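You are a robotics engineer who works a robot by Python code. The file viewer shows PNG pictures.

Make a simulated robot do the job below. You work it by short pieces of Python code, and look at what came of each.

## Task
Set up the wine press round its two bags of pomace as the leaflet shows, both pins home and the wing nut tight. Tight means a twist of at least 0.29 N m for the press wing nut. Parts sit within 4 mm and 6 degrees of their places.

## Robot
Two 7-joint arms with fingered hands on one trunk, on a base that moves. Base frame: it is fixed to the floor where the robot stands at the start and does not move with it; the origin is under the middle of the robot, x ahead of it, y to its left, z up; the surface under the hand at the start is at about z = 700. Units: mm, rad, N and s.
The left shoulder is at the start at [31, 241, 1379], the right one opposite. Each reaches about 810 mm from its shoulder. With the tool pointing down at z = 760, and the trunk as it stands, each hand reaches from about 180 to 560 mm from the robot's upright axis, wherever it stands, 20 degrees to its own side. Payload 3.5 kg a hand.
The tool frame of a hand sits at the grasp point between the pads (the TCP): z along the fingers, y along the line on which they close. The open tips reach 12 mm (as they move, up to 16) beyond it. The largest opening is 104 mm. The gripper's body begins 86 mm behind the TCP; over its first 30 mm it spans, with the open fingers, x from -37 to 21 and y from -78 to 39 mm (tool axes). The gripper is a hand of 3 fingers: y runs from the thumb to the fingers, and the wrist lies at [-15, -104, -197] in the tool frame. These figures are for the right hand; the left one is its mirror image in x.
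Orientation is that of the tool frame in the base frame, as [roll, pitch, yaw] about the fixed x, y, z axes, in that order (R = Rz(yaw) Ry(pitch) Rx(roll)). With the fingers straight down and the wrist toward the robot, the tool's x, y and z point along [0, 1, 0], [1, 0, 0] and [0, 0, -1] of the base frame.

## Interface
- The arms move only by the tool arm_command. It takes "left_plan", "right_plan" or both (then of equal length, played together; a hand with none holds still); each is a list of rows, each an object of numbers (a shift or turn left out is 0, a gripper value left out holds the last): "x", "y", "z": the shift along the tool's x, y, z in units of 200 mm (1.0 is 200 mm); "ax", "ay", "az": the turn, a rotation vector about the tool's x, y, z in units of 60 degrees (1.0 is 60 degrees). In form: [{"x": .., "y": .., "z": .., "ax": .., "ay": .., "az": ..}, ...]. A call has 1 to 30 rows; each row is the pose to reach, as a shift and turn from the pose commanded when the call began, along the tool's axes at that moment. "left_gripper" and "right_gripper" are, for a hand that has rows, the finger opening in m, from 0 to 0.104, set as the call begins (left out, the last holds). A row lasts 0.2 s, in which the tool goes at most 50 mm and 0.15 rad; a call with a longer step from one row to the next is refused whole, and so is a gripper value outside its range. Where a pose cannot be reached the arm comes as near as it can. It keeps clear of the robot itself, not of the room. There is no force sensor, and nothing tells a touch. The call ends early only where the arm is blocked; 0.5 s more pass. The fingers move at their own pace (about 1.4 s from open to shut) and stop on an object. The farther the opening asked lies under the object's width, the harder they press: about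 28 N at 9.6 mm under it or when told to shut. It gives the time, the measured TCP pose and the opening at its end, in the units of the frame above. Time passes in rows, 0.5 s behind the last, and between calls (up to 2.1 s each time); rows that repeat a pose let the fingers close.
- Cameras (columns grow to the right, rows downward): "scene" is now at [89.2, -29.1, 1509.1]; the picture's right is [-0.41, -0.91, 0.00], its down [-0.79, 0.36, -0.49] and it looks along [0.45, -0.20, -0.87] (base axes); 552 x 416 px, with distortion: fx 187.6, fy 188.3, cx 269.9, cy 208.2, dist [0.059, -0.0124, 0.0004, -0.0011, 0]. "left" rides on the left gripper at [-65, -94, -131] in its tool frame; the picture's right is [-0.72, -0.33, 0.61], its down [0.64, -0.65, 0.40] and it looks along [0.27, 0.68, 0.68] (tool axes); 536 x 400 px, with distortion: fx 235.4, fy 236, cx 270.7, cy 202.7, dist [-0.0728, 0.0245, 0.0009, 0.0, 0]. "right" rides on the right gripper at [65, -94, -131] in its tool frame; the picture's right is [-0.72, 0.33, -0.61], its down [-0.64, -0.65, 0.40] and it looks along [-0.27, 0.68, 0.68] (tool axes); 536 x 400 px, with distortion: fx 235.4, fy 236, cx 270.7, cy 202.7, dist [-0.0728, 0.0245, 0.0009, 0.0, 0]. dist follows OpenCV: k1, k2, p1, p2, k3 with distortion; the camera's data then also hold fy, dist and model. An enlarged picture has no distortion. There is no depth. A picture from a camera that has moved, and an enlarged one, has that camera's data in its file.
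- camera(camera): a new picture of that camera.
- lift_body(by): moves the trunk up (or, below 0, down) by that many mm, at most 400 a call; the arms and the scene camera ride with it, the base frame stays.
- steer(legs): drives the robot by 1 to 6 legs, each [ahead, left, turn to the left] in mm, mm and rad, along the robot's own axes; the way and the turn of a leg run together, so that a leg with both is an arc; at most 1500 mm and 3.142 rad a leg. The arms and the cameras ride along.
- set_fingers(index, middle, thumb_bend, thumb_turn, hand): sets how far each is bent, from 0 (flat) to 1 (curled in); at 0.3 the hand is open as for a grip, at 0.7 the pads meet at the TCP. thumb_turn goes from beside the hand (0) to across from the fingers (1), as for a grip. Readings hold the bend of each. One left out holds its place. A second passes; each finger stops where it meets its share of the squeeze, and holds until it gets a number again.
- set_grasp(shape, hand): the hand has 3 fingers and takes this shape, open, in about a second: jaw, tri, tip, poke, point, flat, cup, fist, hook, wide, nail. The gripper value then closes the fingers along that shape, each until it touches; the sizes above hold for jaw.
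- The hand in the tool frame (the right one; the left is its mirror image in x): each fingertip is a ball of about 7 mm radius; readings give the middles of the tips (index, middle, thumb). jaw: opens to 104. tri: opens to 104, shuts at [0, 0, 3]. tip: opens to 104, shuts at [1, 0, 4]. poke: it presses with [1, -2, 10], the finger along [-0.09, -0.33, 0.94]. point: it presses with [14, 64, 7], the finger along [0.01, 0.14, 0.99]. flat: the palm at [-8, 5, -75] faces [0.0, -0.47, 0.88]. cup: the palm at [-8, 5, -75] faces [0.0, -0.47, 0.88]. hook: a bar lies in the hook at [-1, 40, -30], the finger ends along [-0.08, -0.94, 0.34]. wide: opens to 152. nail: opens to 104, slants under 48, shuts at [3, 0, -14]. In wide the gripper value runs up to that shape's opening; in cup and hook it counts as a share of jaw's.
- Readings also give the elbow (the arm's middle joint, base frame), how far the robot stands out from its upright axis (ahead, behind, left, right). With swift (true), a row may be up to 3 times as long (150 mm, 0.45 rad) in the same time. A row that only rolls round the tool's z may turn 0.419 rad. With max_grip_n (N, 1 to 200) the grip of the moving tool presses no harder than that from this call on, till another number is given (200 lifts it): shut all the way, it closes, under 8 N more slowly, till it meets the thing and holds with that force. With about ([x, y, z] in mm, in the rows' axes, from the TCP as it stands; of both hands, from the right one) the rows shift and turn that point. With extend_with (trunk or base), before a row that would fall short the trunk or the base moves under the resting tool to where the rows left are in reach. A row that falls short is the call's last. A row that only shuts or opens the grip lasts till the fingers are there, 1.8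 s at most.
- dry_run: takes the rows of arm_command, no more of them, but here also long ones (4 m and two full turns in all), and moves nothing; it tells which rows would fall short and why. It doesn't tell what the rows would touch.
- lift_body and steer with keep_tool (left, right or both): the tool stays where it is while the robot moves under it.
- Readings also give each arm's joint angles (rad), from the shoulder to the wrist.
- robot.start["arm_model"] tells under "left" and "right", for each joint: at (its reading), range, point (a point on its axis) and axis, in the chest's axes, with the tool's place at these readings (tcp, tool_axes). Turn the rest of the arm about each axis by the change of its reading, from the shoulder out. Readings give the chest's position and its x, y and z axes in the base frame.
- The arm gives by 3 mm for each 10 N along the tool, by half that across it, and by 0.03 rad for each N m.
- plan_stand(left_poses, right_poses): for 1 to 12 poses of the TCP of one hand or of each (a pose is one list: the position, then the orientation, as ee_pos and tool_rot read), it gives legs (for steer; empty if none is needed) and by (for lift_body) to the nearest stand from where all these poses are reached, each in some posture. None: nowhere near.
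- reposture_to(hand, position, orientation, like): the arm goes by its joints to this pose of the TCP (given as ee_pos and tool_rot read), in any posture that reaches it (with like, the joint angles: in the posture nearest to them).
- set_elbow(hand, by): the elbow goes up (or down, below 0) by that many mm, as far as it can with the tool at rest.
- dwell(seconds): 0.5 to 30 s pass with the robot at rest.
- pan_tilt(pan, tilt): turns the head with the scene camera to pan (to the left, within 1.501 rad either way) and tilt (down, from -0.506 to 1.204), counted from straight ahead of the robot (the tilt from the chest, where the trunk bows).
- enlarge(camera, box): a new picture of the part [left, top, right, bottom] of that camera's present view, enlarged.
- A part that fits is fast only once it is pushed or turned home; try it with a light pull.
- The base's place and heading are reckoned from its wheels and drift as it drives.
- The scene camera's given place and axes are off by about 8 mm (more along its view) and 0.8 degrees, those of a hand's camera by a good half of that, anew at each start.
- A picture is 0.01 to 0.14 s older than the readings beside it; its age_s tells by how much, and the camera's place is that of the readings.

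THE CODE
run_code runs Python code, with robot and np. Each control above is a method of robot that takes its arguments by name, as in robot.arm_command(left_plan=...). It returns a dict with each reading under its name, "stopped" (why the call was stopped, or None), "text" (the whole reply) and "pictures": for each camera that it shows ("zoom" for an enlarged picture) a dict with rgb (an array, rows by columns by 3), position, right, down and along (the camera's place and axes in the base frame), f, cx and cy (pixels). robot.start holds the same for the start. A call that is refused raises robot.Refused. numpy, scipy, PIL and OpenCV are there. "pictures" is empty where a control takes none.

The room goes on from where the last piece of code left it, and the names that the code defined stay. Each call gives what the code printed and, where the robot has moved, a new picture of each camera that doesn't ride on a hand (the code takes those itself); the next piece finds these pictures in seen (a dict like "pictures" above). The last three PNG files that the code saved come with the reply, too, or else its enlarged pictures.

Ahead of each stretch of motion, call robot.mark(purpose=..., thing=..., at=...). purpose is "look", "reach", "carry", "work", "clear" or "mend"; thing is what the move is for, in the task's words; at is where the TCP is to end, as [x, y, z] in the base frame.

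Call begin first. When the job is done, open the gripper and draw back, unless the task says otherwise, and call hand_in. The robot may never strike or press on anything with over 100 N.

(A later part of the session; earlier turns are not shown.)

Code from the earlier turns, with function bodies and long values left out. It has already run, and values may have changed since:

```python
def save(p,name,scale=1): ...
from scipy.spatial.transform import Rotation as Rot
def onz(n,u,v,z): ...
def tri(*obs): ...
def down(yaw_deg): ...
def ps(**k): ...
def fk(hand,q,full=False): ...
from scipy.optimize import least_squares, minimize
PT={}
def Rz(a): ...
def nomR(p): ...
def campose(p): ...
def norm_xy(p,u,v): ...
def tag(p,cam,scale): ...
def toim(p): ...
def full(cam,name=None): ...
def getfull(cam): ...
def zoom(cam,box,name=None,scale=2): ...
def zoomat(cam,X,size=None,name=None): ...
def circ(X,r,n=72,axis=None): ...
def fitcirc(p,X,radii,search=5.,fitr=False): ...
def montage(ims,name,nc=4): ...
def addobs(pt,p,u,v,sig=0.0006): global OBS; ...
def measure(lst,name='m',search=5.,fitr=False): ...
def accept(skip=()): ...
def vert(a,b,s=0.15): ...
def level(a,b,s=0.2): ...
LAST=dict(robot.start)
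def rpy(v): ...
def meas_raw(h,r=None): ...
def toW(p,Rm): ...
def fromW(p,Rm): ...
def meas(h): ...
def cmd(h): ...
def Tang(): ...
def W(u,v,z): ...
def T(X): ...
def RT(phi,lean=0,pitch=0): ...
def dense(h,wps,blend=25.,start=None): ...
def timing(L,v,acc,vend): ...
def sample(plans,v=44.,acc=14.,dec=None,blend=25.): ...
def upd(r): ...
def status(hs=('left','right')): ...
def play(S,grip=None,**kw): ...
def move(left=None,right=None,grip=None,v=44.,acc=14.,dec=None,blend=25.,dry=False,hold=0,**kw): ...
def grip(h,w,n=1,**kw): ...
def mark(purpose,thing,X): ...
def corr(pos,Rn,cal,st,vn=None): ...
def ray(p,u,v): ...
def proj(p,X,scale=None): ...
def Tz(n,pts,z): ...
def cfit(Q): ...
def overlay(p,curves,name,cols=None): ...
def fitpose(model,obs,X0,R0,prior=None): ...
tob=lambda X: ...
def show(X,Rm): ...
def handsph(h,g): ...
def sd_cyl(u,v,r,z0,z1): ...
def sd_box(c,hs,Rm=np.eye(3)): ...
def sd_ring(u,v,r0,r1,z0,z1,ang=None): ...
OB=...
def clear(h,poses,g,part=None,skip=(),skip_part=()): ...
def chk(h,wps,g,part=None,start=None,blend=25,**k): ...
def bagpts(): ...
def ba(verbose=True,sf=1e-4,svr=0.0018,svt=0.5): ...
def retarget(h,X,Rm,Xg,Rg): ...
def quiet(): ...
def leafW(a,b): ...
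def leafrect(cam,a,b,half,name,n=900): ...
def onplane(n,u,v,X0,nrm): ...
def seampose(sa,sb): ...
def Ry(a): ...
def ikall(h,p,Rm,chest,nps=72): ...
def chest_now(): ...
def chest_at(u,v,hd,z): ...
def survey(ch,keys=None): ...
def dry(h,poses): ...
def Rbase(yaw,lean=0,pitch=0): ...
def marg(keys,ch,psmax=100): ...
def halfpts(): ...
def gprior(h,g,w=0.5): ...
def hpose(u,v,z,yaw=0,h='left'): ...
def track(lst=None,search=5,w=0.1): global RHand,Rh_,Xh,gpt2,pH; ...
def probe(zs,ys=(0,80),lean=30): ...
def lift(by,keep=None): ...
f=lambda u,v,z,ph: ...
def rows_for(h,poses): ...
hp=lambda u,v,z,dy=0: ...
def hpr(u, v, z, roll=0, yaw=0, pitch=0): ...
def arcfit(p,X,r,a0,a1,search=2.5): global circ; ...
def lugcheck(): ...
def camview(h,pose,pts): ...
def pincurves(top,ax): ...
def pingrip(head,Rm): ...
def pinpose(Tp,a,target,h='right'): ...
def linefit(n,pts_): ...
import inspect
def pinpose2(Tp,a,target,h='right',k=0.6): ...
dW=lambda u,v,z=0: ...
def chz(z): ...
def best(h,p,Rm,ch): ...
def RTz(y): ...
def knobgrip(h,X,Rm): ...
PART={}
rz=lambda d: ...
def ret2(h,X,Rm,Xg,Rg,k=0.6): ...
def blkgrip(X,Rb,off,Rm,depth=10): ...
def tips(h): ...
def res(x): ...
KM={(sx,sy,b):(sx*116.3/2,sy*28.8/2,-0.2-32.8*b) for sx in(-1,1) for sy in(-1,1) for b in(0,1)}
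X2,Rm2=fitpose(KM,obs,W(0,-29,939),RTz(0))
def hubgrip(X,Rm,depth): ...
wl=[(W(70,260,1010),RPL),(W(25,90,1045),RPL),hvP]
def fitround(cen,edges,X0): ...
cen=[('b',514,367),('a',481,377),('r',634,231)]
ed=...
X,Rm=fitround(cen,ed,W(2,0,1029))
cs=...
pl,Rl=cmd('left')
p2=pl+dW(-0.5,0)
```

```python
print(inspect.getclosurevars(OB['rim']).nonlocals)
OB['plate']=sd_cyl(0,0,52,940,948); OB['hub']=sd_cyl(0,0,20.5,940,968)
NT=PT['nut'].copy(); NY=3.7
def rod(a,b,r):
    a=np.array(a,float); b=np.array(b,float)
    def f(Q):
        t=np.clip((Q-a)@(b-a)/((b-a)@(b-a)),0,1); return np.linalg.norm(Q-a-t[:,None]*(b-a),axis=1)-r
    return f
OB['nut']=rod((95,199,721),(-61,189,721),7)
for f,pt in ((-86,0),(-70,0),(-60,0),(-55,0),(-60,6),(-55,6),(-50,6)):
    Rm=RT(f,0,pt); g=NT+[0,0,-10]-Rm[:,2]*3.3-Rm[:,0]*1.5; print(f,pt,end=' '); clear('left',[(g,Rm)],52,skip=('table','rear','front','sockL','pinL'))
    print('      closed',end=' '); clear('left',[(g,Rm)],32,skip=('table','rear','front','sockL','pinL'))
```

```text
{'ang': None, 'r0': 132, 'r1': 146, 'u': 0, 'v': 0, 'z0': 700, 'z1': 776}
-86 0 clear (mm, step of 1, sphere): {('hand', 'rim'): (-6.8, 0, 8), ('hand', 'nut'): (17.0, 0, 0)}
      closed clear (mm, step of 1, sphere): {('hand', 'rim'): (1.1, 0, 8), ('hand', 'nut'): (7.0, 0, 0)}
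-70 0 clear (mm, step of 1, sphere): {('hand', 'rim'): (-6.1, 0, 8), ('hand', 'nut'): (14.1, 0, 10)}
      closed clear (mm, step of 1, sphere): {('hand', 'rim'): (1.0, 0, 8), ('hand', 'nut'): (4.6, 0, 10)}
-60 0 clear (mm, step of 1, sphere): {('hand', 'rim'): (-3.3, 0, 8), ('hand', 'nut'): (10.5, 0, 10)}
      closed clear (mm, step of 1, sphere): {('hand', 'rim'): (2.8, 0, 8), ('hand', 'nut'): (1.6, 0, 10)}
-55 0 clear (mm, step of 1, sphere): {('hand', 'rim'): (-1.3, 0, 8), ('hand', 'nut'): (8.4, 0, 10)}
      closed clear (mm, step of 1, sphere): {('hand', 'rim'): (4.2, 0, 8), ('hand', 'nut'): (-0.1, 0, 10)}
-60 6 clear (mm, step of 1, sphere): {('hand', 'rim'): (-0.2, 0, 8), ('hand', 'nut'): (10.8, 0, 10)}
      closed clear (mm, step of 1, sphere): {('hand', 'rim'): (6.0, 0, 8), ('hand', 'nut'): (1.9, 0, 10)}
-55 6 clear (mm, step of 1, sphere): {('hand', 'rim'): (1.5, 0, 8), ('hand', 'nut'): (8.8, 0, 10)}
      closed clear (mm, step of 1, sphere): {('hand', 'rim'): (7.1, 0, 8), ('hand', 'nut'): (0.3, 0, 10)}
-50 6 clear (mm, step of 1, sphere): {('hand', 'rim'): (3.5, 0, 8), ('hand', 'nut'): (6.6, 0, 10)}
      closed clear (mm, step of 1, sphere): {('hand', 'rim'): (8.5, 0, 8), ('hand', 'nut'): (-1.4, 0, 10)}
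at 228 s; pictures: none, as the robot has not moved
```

```python
pl,Rl=cmd('left')
RN=RT(-65,0,8); gNut=NT+[0,0,-10.5]-RN[:,2]*3.3-RN[:,0]*1.5
wl=[(pl+[0,0,58],Rl),(W(12,120,1030),RT(-72,0,3)),(W(15,215,930),RN),(gNut+dW(-1,6,70),RN)]
chk('left',wl,50,blend=20); clear('left',[(gNut,RN)],48)
move(left=wl,dry=True)
mark('clear','pressure plate',pl+[0,0,58])
play({'left':[(pl+[0,0,3],Rl)]*2},{'left':49})
mark('reach','wing nut',gNut)
move(left=wl,blend=20)
zoomat('left',NT+[0,0,-8],230,'a'); zoomat('scene',W(0,0,955),200,'b'); zoomat('scene',NT+dW(0,-15,20),230,'c')
```

```text
clear (mm, step of 115, sphere): {('hand', 'spindle'): (13.1, 0, 0), ('hand', 'blockR'): (10.7, 0, 6), ('hand', 'blockL'): (9.7, 0, 0), ('hand', 'plate'): (1.2, 0, 0), ('hand', 'hub'): (1.6, 0, 0), ('hand', 'rim'): (23.7, 114, 6)}
clear (mm, step of 1, sphere): {('hand', 'rim'): (1.1, 0, 8), ('hand', 'table'): (7.8, 0, 0), ('hand', 'nut'): (10.8, 0, 10)}
13 rows: every row is in reach
left fingertips at the last pose, as now bent (base frame): [[492.0, -100.0, 795.0], [509.0, -100.0, 795.0], [492.0, -53.0, 789.0]]
EXTRA {"left joints allow a turn about the tool's z of": [3.142, -1.047]}
t 228.8 rows 2
left T [ -0.4  -1.5 964.8] err [ 1.3 -0.1  0.6] [-0.35 -0.15 -0.15] grip 37.6 q [ 0.44  0.27 -0.77  1.85  0.55 -1.28 -0.08] elbow T [-115.  352. 1089.]
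EXTRA {"left joints allow a turn about the tool's z of": [4.189, -0.698]}
t 232.0 rows 13
left T [ 16.5 198.8 797.1] err [ 1.5 -0.9  1.5] [-0.2   0.16 -0.01] grip 48.2 q [-0.06  0.63 -0.52  1.6   0.99 -0.49 -0.64] elbow T [-204.  498. 1096.]
at 232 s; pictures: scene, a.png, b.png, c.png
```

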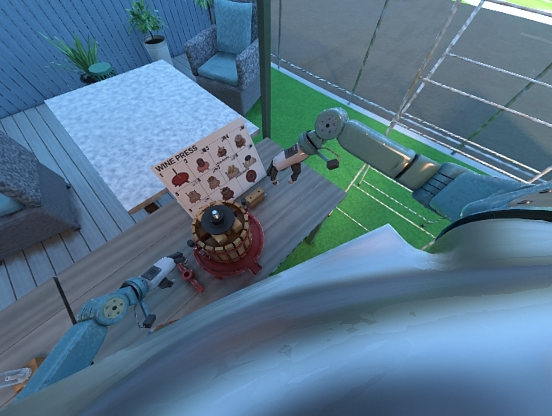

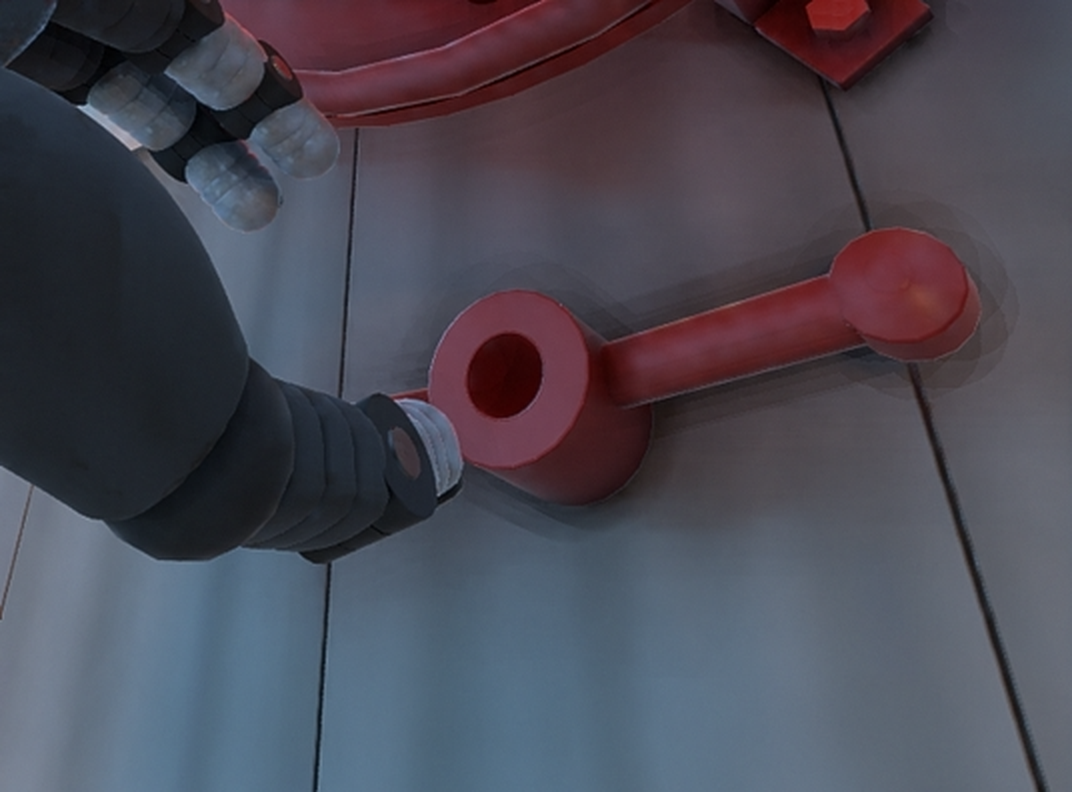

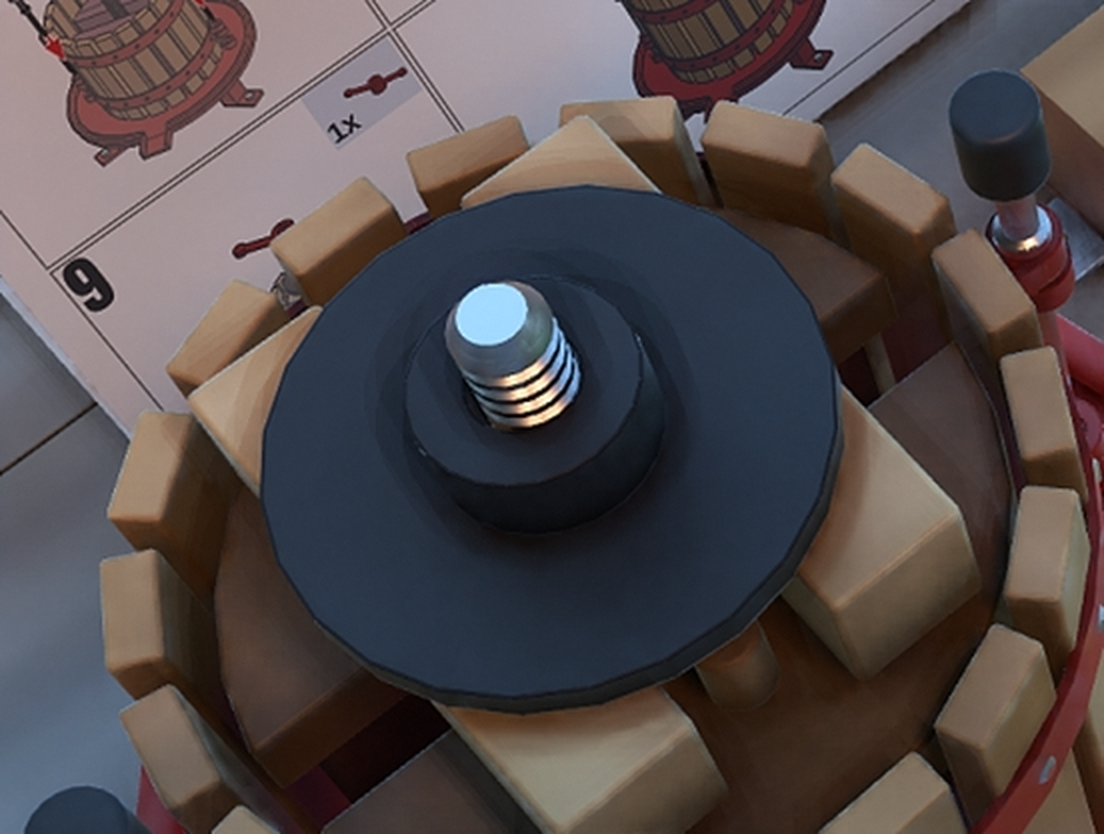

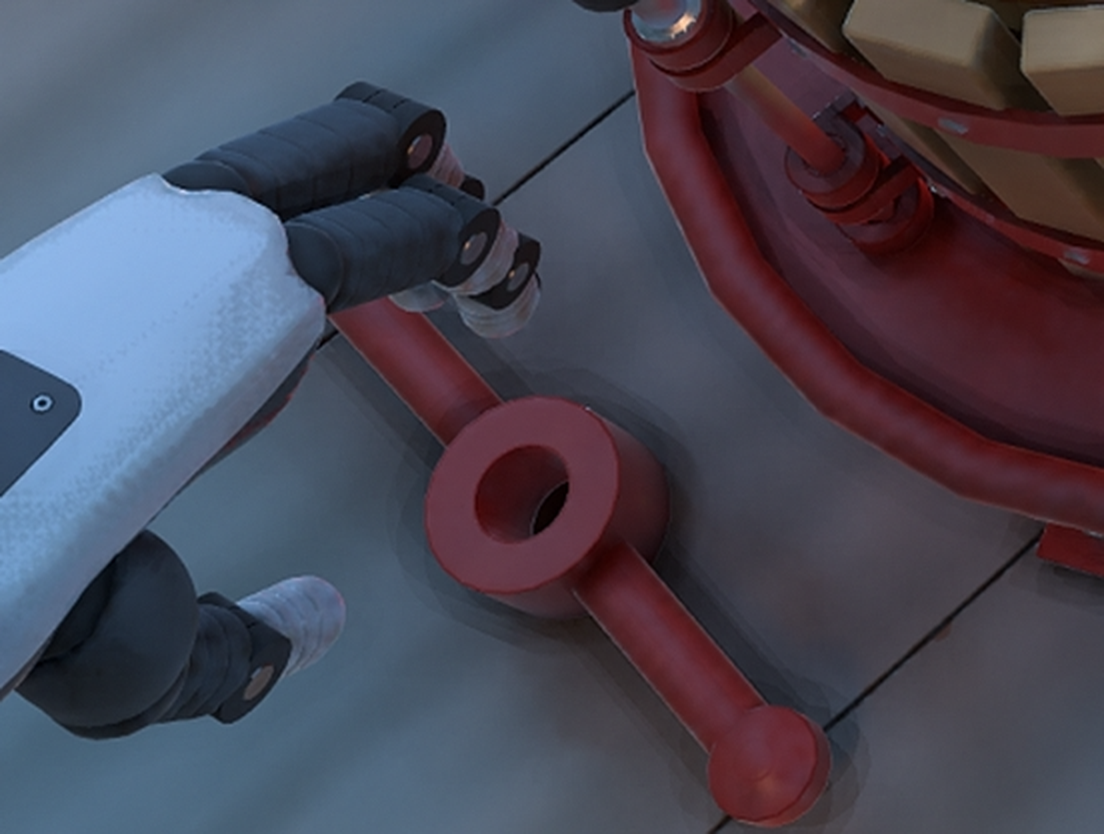

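```python
X,e=tri(('a',504,374),('c',521,494)); print('hub',T(X).round(1),e,Tz('a',[(504,374)],732.8),Tz('c',[(521,494)],732.8))
X,e=tri(('a',897,286),('c',763,763)); print('end top',T(X).round(1),e)
X,e=tri(('a',730,345),('c',665,665)); print('rod',T(X).round(1),e)
Q=Tz('c',[(645,150),(712,293),(826,415),(960,496)],770); print(Q.round(1),np.hypot(*Q.T).round(1))
Q=Tz('a',[(340,128),(420,123),(520,95)],755); print(Q.round(1),np.hypot(*Q.T).round(1))
p,Rm=meas('left')
Y,e=tri(('a',281,66),('c',519,276)); print('DIP cap tool',((Y-p)@Rm).round(1),e)
for nm,q,xx in (('iPIP cap',(474,245),-15.5),('mPIP cap',(420,150),5)):
    o,d=ray('c',*q); t=(xx-(o-p)@Rm[:,0])/(d@Rm[:,0]); print(nm,((o+t*d-p)@Rm).round(1))
S=handsph('left',48.2); overlay('c',[circ(Rm@s[:3]+p,s[3],24) for s in S[6:14]],'co')
```

```text
hub [ 17.4 194.5 733.1] [0.4, 0.4] [[ 18.03 194.43]] [[ 17.07 194.47]]
end top [-60.3 189.1 727.9] [0.1, 0.1]
rod [-28.9 193.3 724.4] [0.5, 0.5]
[[ 42.4 132.3]
 [  7.8 139. ]
 [-28.6 136.5]
 [-60.2 126.7]] [138.9 139.3 139.5 140.2]
[[ 52.4 128.1]
 [ 26.3 136.3]
 [ -1.6 138.9]] [138.4 138.8 138.9]
DIP cap tool [-14.9  38.2 -10.6] [0.6, 0.6]
iPIP cap [-15.5  41.4 -32.2]
mPIP cap [  5.   53.1 -28.8]
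at 232 s; pictures: co.png
```

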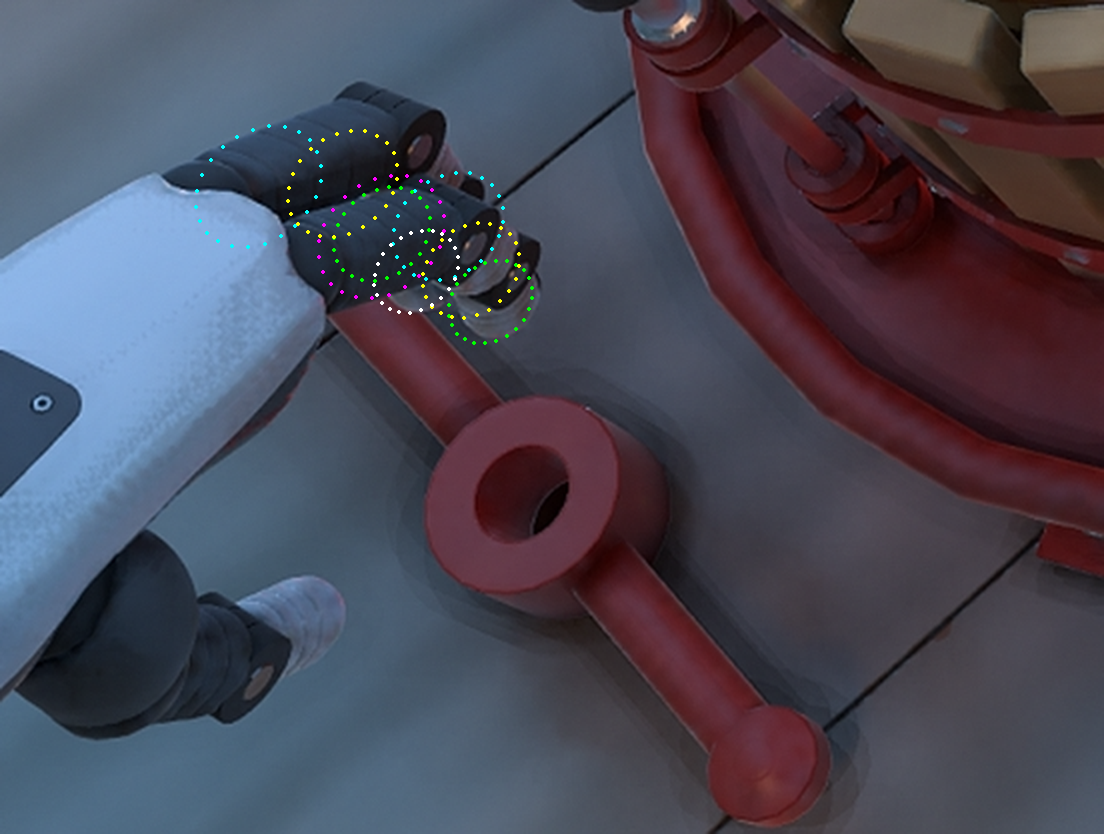

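```python
OB['rim']=sd_ring(0,0,128,140,750,776)
NT=W(17.4,194.4,732.9); gNut=NT+[0,0,-11]-RN[:,2]*3.3-RN[:,0]*1.5+dW(-0.6,0.4)
move(left=[(gNut+dW(0,1,25),RN),(gNut,RN)],v=18,acc=6,dec=4,blend=8)
grip('left',0)
print(LAST['left_fingertips'],tips('left').round(1))
zoomat('left',NT+[0,0,-8],230,'a'); zoomat('scene',NT+dW(0,-5,0),230,'c')
```

```text
EXTRA {"left joints allow a turn about the tool's z of": [2.618, 0.0]}
t 233.9 rows 8
left T [ 16.4 193.5 726.5] err [ 1.2 -1.1  1.3] [-0.2   0.16 -0.01] grip 48.2 q [ 0.07  0.53 -0.67  1.24  1.38 -0.33 -1.08] elbow T [-189.  463. 1082.]
EXTRA {"left joints allow a turn about the tool's z of": [2.618, 0.0]}
t 235.0 rows 1
left T [ 16.4 193.5 726.4] err [ 1.2 -1.1  1.2] [-0.1   0.21 -0.01] grip 30.0 q [ 0.07  0.53 -0.67  1.24  1.38 -0.33 -1.08] elbow T [-189.  463. 1082.]
[[-6.3, 21.4, 4.1], [11.2, 19.9, 3.7], [0.0, -25.5, 3.2]] [[ 19.9 171.1 725.3]
 [ 35.1 179.9 725.5]
 [  5.9 215.9 719.7]]
at 235 s; pictures: scene, a.png, c.png
```

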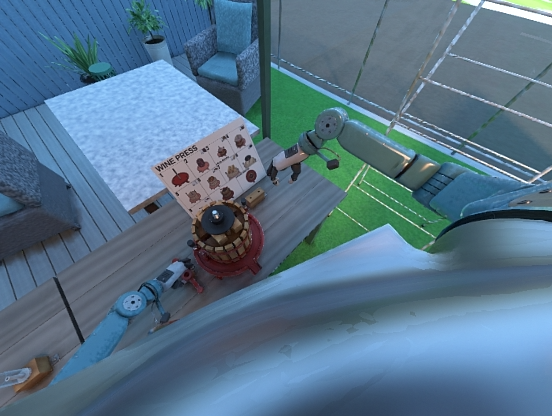

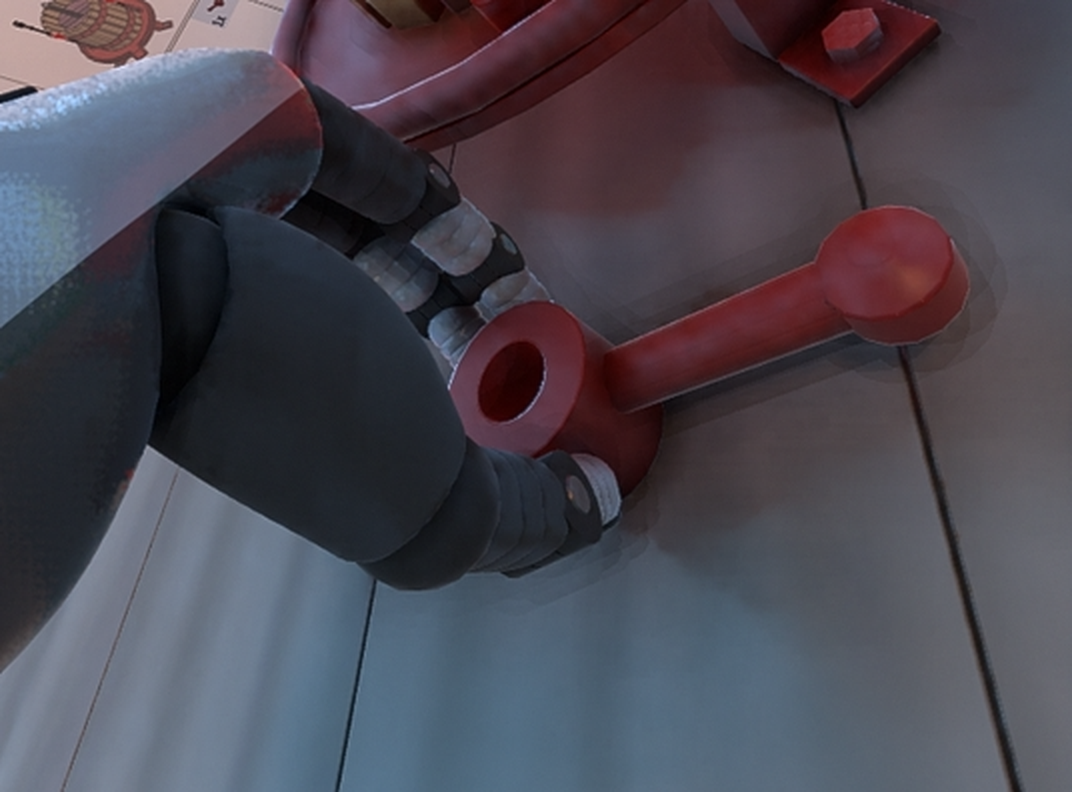

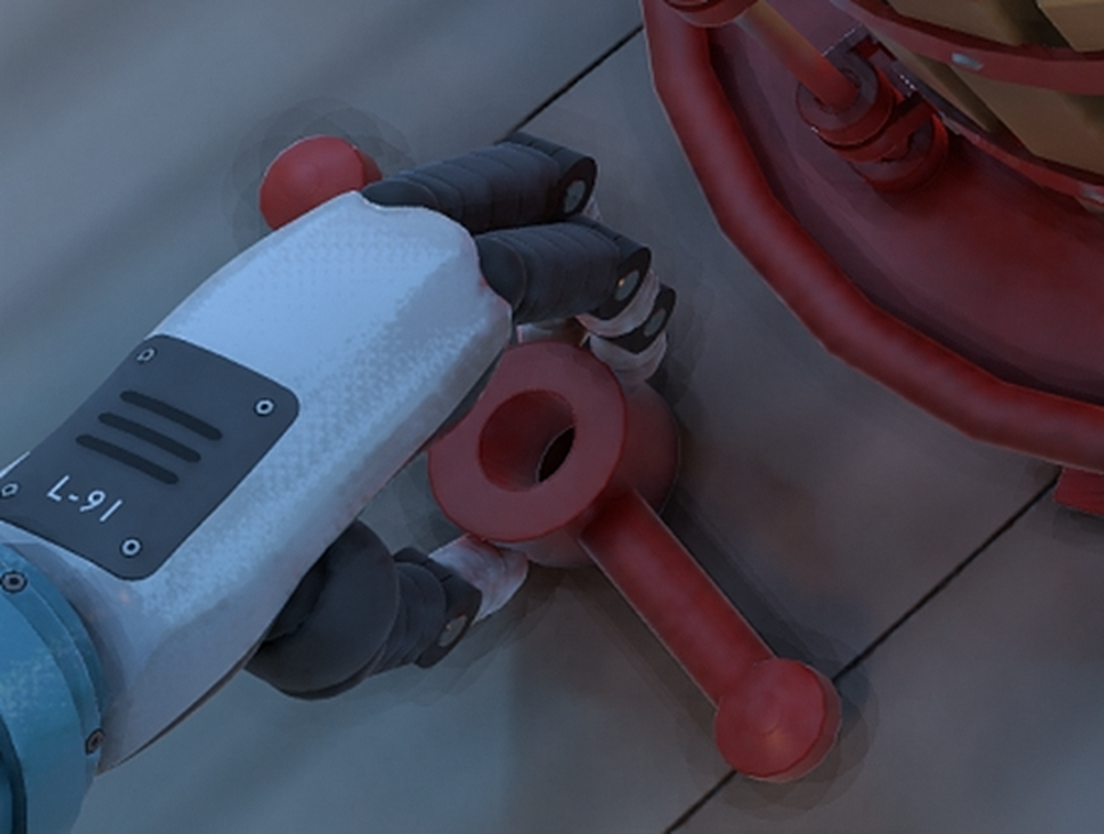

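```python
X,e=tri(('a',511,381),('c',527,440)); E,e2=tri(('a',884,260),('c',771,714)); print(T(X).round(1),e,T(E).round(1),e2)
NT=W(*Tz('c',[(527,440)],732.9)[0],732.9); d_=T(E)-T(X); NY=np.degrees(np.arctan2(-d_[1],-d_[0])); print(T(NT).round(1),NY)
pl,Rl=cmd('left'); pm,_=meas('left'); offN=NT-(0.5*pl+0.5*pm)
NUT=np.vstack([circ([0,0,-30.6],19.8,16),circ([0,0,-30.6],9.5,8)]+[circ([s*78,0,-17],11,8) for s in(-1,1)]+[[[x,y,-17] for x in(-60,-40,40,60) for y in(-7,7)]])
PART['left']=(NUT@RTz(NY).T+offN)@Rl
def nutpose(da,z,c=(0,0)): return (W(c[0],c[1],z)-rz(da)@offN,rz(da)@Rl)
OB.pop('nut',None)
for da0 in (45,):
    wl=[(pl+dW(0,5,90),Rl),nutpose(10,1000,(15,190)),nutpose(35,1055,(5,70)),nutpose(da0,1032)]
    chk('left',wl,30,PART['left'])
    poses=sample({'left':wl},v=48,acc=40)['left']; poses=poses[1::2]+[poses[-1]]
    tw=[nutpose(da0-a,1020) for a in range(0,301,15)]
    print(len(poses),dry('left',poses+tw))
```

```text
[ 17.7 195.3 731.8] [0.6, 0.6] [-59.9 189.9 727.5] [0.0, 0.0]
[ 16.7 194.8 732.9] 3.976112093207997
clear (mm, step of 123, sphere): {('hand', 'rim'): (13.8, 0, 8), ('hand', 'table'): (8.6, 0, 0), ('part', 'table'): (0.2, 0, 0), ('part', 'spindle'): (8.4, 122, 18), ('hand', 'spindle'): (19.5, 122, 0)}
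7 left hand would fall short: row 22, 23, 24, 25, 26, 27, 28 (row 22: joint 2, 6 at its end (1 is at the shoulder); short by 2.0 mm and 0.192 rad; another posture of the arm reaches the last pose; with extend_with the robot looks for a place from which the rows are in reach)
left fingertips at the last pose, as now bent (base frame): [[436.0, -260.0, 1013.0], [429.0, -244.0, 1013.0], [390.0, -270.0, 1007.0]]
at 235 s; pictures: scene
```

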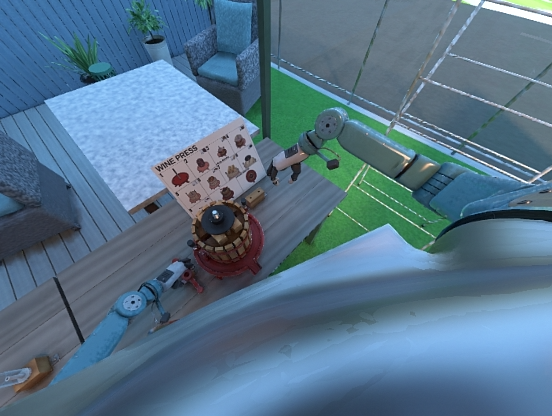

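```python
mark('carry','wing nut',nutpose(45,1020)[0])
move(left=wl,v=42,acc=10)
print(LAST['left_fingertips'])
zoomat('left',W(0,0,1015),230,'a'); zoomat('scene',W(0,0,1010),230,'b'); zoomat('right',W(0,0,1005),200,'r')
```

```text
EXTRA {"left joints allow a turn about the tool's z of": [4.538, -0.175]}
t 238.6 rows 16
left T [   2.4   -1.9 1026.2] err [ 2.5 -0.7  1.3] [-0.1   0.22 -0.09] grip 24.7 q [ 0.32  0.01 -0.85  2.04 -0.37 -1.68  0.76] elbow T [-176.  289. 1069.]
[[-9.6, 20.7, 3.0], [11.2, 19.9, 3.7], [1.2, -24.3, 1.9]]
at 239 s; pictures: scene, a.png, b.png, r.png
```

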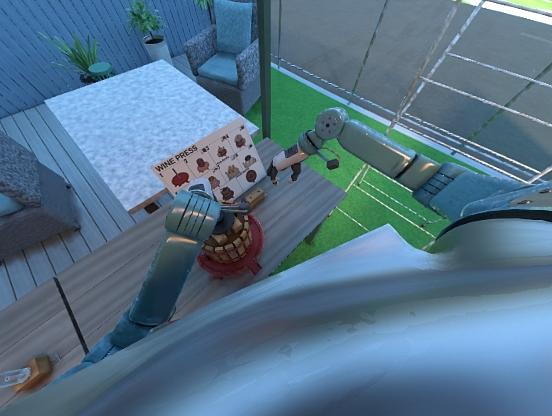

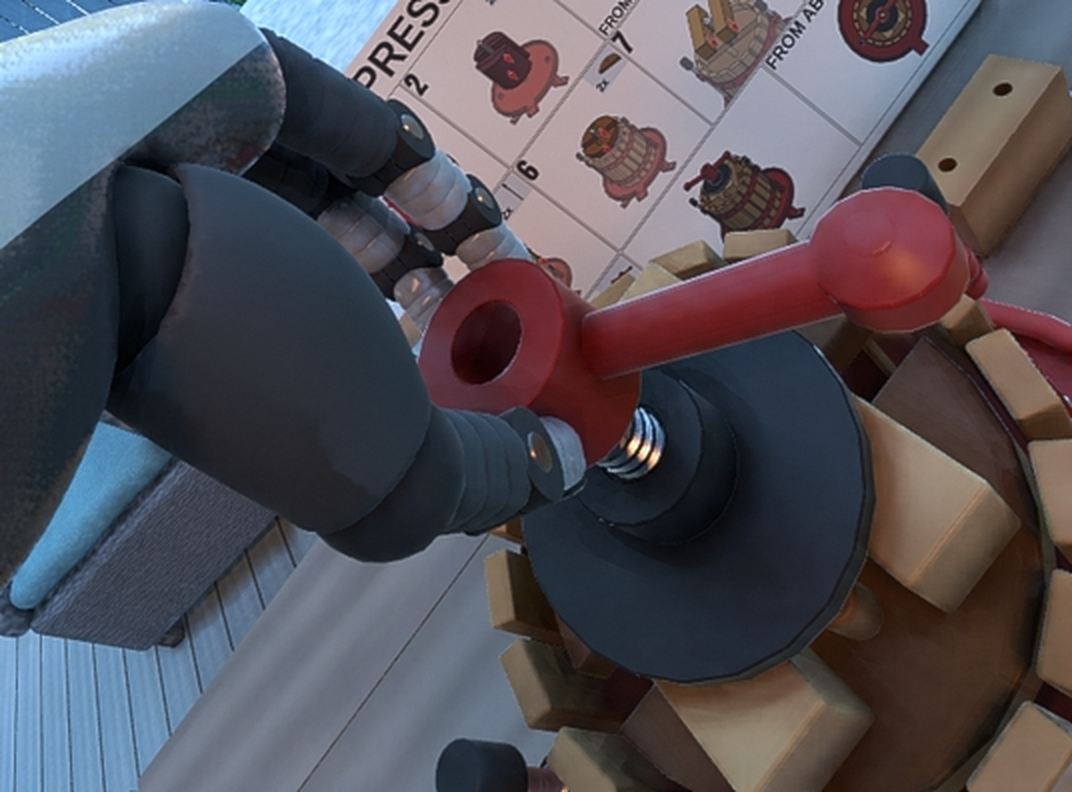

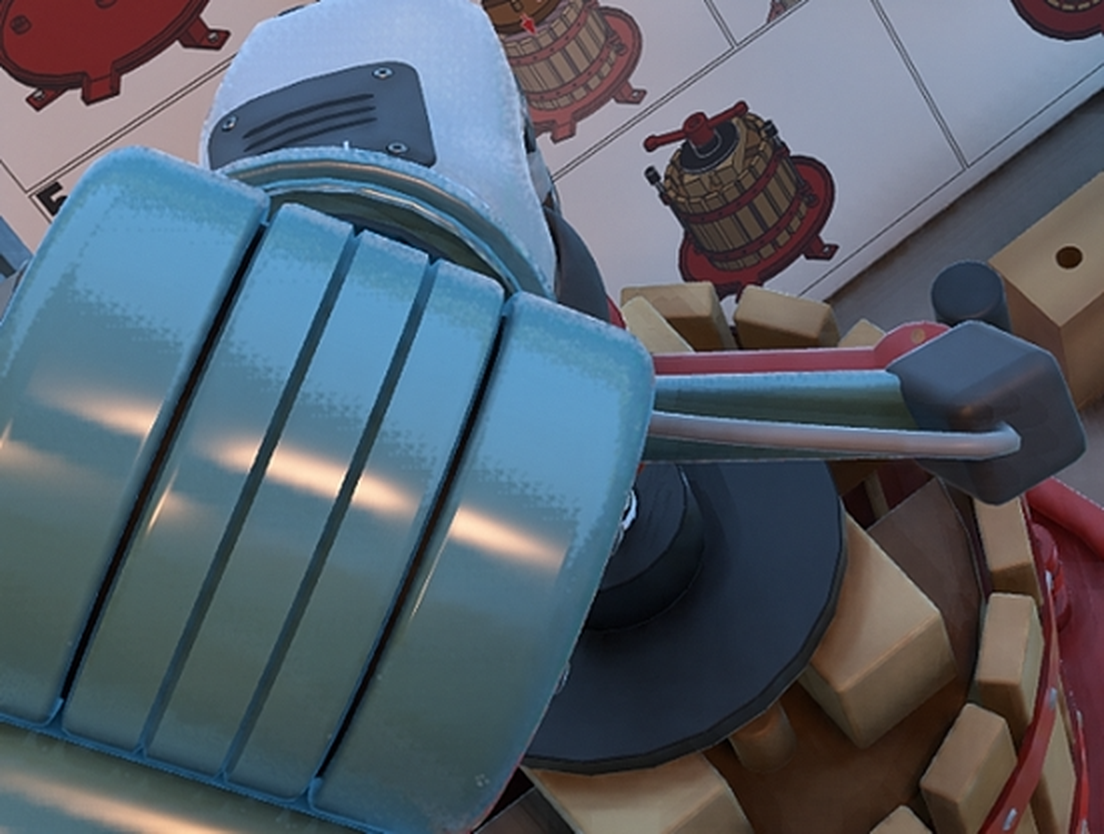

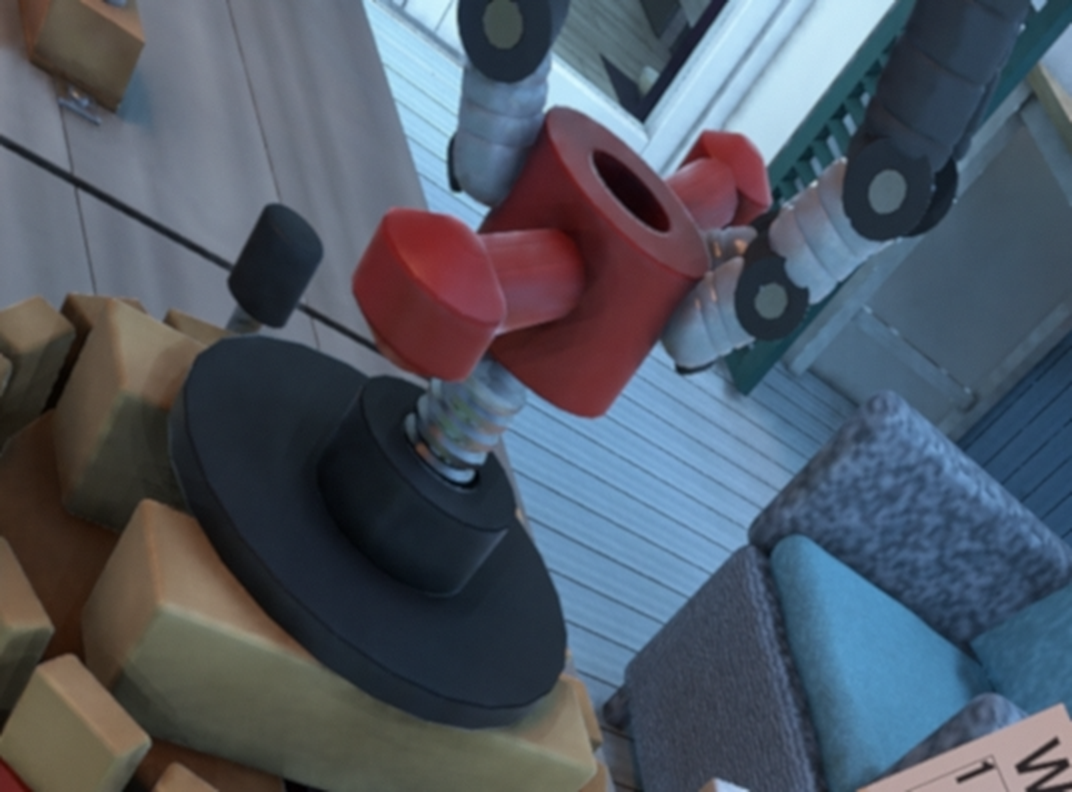

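```python
print('a',Tz('a',[(990,481),(915,576),(830,688)],939.4).round(1).tolist(),'r',Tz('r',[(147,498),(160,606),(117,302),(128,397)],939.4).round(1).tolist(),'b',Tz('b',[(940,607),(838,690)],939.4).round(1).tolist())
print('expected',[T(X2+Rm2@KM[k])[:2].round(1).tolist() for k in ((-1,-1,0),(-1,1,0))])
def fitnut(pts,edges,X0,yaw0,sh={}):
    M={'c':(0,0,0),'p':(78,0,-5.2),'m':(-78,0,-5.2)}
    def res(x):
        Rm=Rot.from_rotvec(x[3:]).as_matrix()@RTz(yaw0); X=X0+x[:3]; r=[]
        for n,k,u,v,w in pts:
            o,d=ray(n,u,v); Y=X+Rm@M[k]-o-sh.get(n,0); r+=list(w*(Y-d*(Y@d)))
        for n,rad,z,qs in edges:
            C=circ([0,0,z],rad,720)@Rm.T+X
            for q in qs:
                o,d=ray(n,*q); Y=C-o-sh.get(n,0); r.append(np.linalg.norm(Y-np.outer(Y@d,d),axis=1).min())
        return r
    s=least_squares(res,np.zeros(6),x_scale=[1,1,1,.02,.02,.02],method='lm'); print('rms',np.sqrt(np.mean(s.fun**2)).round(2),np.abs(s.fun).max().round(1))
    return X0+s.x[:3],Rot.from_rotvec(s.x[3:]).as_matrix()@RTz(yaw0)
pts=[('a','c',487,343,2),('r','c',631,190,2),('a','m',886,243,1),('r','m',441,232,.4),('r','p',745,147,.4)]
ed=[('r',19.8,0,[(556,106),(707,262),(560,175),(620,245)]),('r',19.8,-30.6,[(595,417),(540,395)]),('a',19.8,0,[(520,258),(562,320),(545,385)]),('a',19.8,-30.6,[(641,390),(612,450)])]
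X,Rm=fitnut(pts,ed,W(0,0,1032),NY+45); show(X,Rm); print('bottom',T(X+Rm@[0,0,-30.6]).round(1),'axis',(Rm[:,2]@Rz(Tang())).round(3))
cs=[circ([0,0,0],19.8,30)@Rm.T+X,circ([0,0,0],9.45,20)@Rm.T+X,circ([0,0,-30.6],19.8,30)@Rm.T+X,np.vstack([circ([s*78,0,-9],11,16) for s in(-1,1)])@Rm.T+X,np.vstack([[W(0,0,z) for z in range(970,995,4)],circ(W(0,0,967.5),20.5,30)])]
for k in 'ar': overlay(k,cs,k+'o')
```

```text
a [[-57.4, -44.9], [-56.4, -17.7], [-55.8, 14.0]] r [[-57.1, -14.1], [-58.9, -43.9], [-55.1, 45.9], [-57.0, 15.2]] b [[-57.8, -44.9], [-57.5, -15.3]]
expected [[-57.9, -44.6], [-58.3, -15.9]]
rms 0.98 2.1
part T [   0.8   -2.8 1032.7] rpy [-1.1 -1.8 46.2]
bottom [   2.    -2.5 1002.1] axis [-0.04 -0.01  1.  ]
at 239 s; pictures: ao.png, ro.png
```

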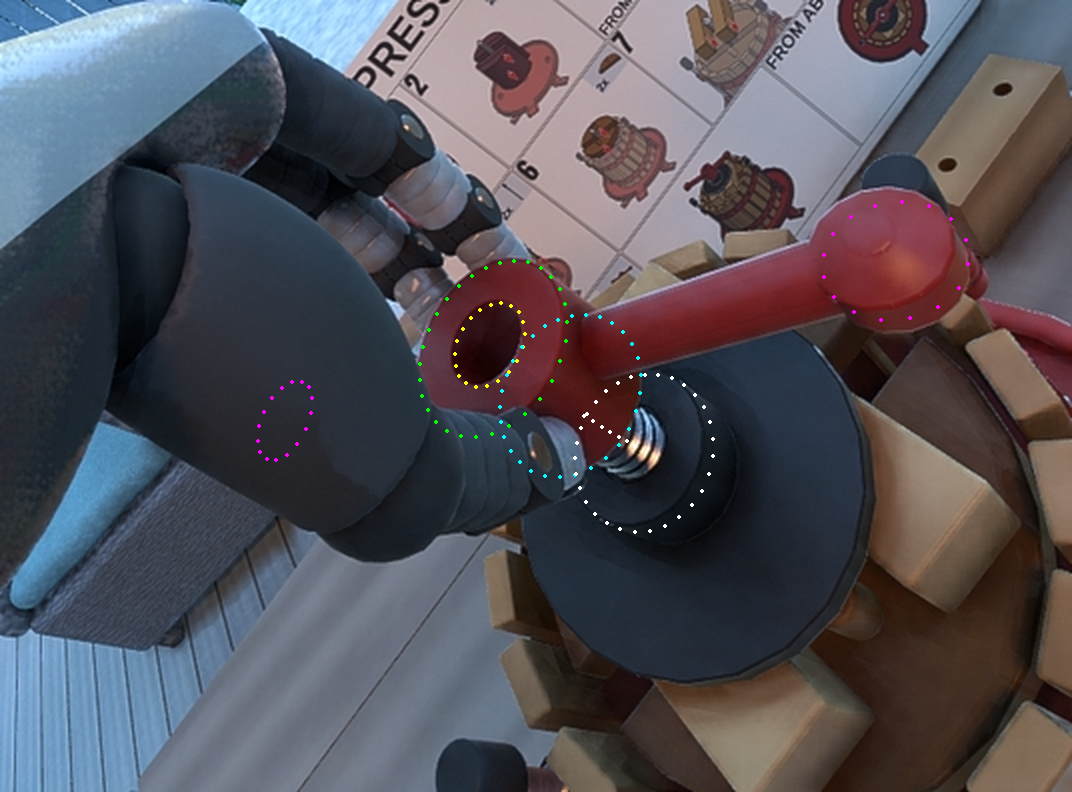

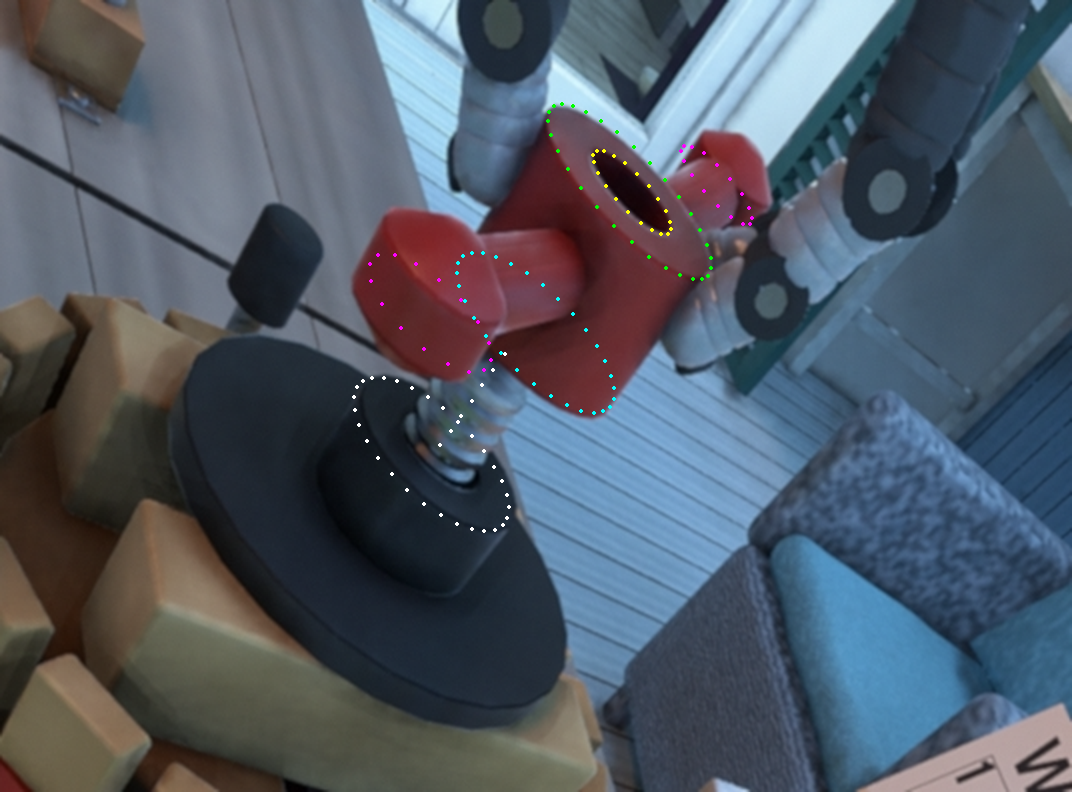

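```python
Xn=X+dW(-0.4,0.2,0.5)
Rg=Rot.align_vectors([[0,0,1.]],[Rm[:,2]])[0].as_matrix()@Rm
p1,R1=ret2('left',Xn,Rm,W(0,0,1029),Rg,k=0.4)
play({'left':[(p1,R1),(p1+[0,0,-3],R1),(p1+[0,0,-6],R1),(p1+[0,0,-9],R1)]})
print(LAST['left_fingertips'])
zoomat('left',W(0,0,1005),150,'a'); zoomat('right',W(0,0,1000),130,'r')
```

```text
EXTRA {"left joints allow a turn about the tool's z of": [4.363, -0.175]}
t 239.7 rows 4
left T [   1.7    0.2 1017.8] err [ 1.6 -0.9  5.6] [-0.31 -0.2  -0.16] grip 25.0 q [ 0.3   0.02 -0.83  2.04 -0.34 -1.66  0.76] elbow T [-178.  294. 1065.]
[[-9.6, 20.7, 3.0], [10.3, 19.9, 4.3], [0.0, -24.6, 3.0]]
at 240 s; pictures: scene, a.png, r.png
```

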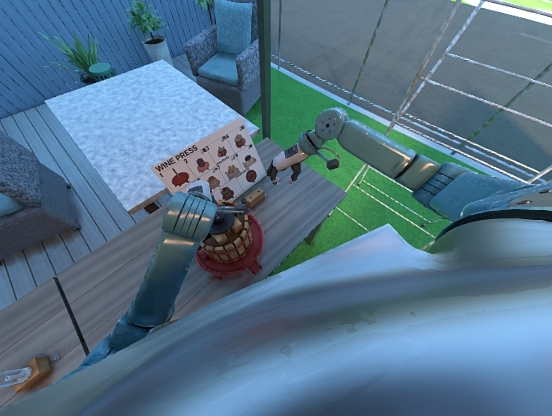

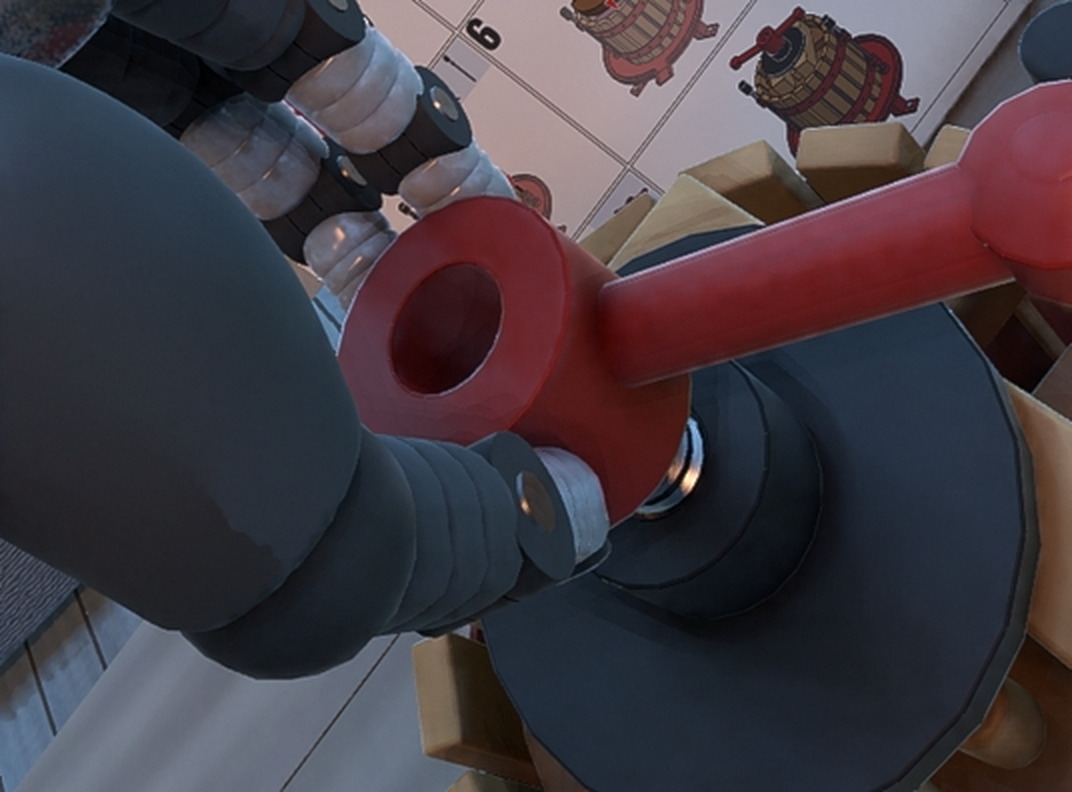

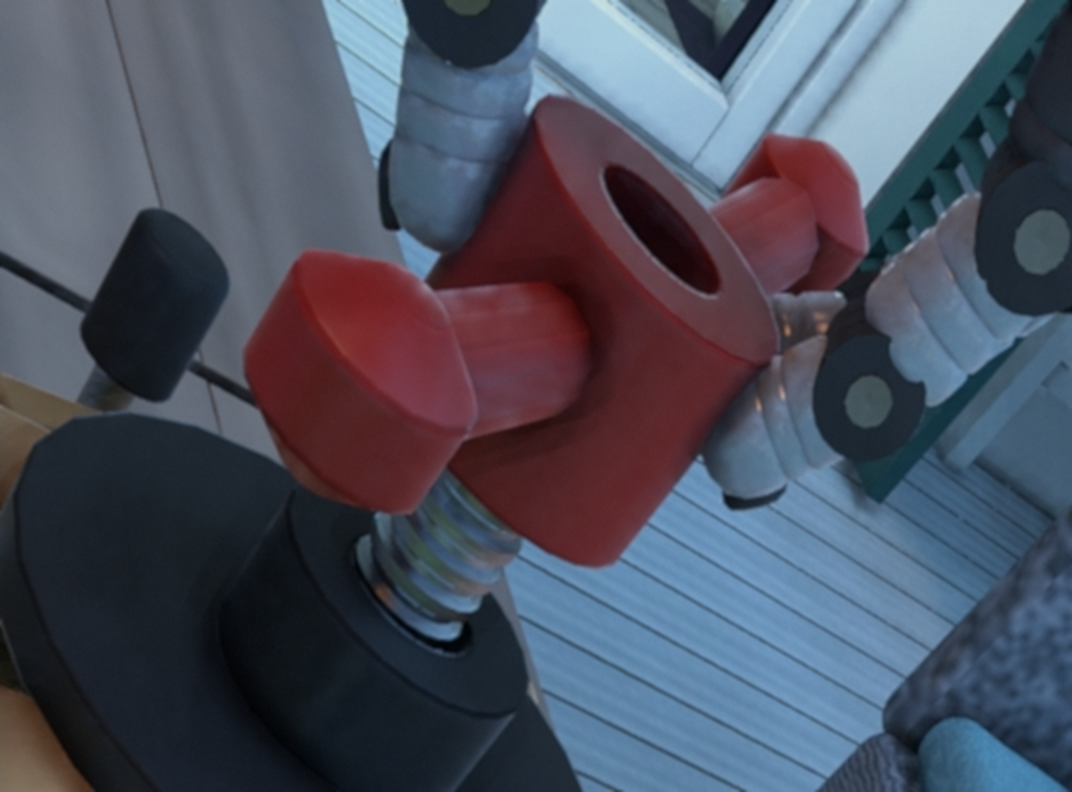

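```python
pts=[('a','c',446,328,2),('r','c',661,229,2),('r','m',400,310,.3),('r','p',832,160,.3)]
ed=[('r',19.8,0,[(548,97),(777,335),(560,180),(660,305),(760,363)]),('r',19.8,-30.6,[(607,566),(560,557),(500,520)]),('a',19.8,0,[(490,197),(567,270),(550,380),(380,255)]),('a',19.8,-30.6,[(690,400),(665,475),(620,520)])]
X,Rm=fitnut(pts,ed,W(0,0,1024),NY+45); show(X,Rm); print('bottom',T(X+Rm@[0,0,-30.6]).round(1),'axis',(Rm[:,2]@Rz(Tang())).round(3))
Xp,Rp=fitround([],[('r',20.5,0,[(290,510),(330,590),(420,680),(510,715),(528,680)]),('a',20.5,0,[(768,440),(745,520),(690,577),(620,587)]),('a',51.3,-20,[(1025,500),(1000,640),(900,770),(975,350),(520,725)]),('r',51.3,-20,[(20,470),(80,417),(200,425),(40,620),(560,735)])],W(0,0,968)); show(Xp,Rp)
cs=[circ([0,0,0],19.8,30)@Rm.T+X,circ([0,0,0],9.45,20)@Rm.T+X,circ([0,0,-30.6],19.8,30)@Rm.T+X,circ([0,0,0],20.5,30)@Rp.T+Xp,np.vstack([circ(W(0,0,z),9,16) for z in (972,982,992)])]
for k in 'ar': overlay(k,cs,k+'o')
```

```text
rms 0.59 1.8
part T [  -0.1   -0.7 1025.7] rpy [-0.1 -0.3 45.6]
bottom [  0.1  -0.6 995.1] axis [-0.01 -0.    1.  ]
rms 0.44 0.7
part T [  1.3  -0.1 969.2] rpy [ 0.4 -0.1 -0. ]
at 240 s; pictures: ao.png, ro.png
```

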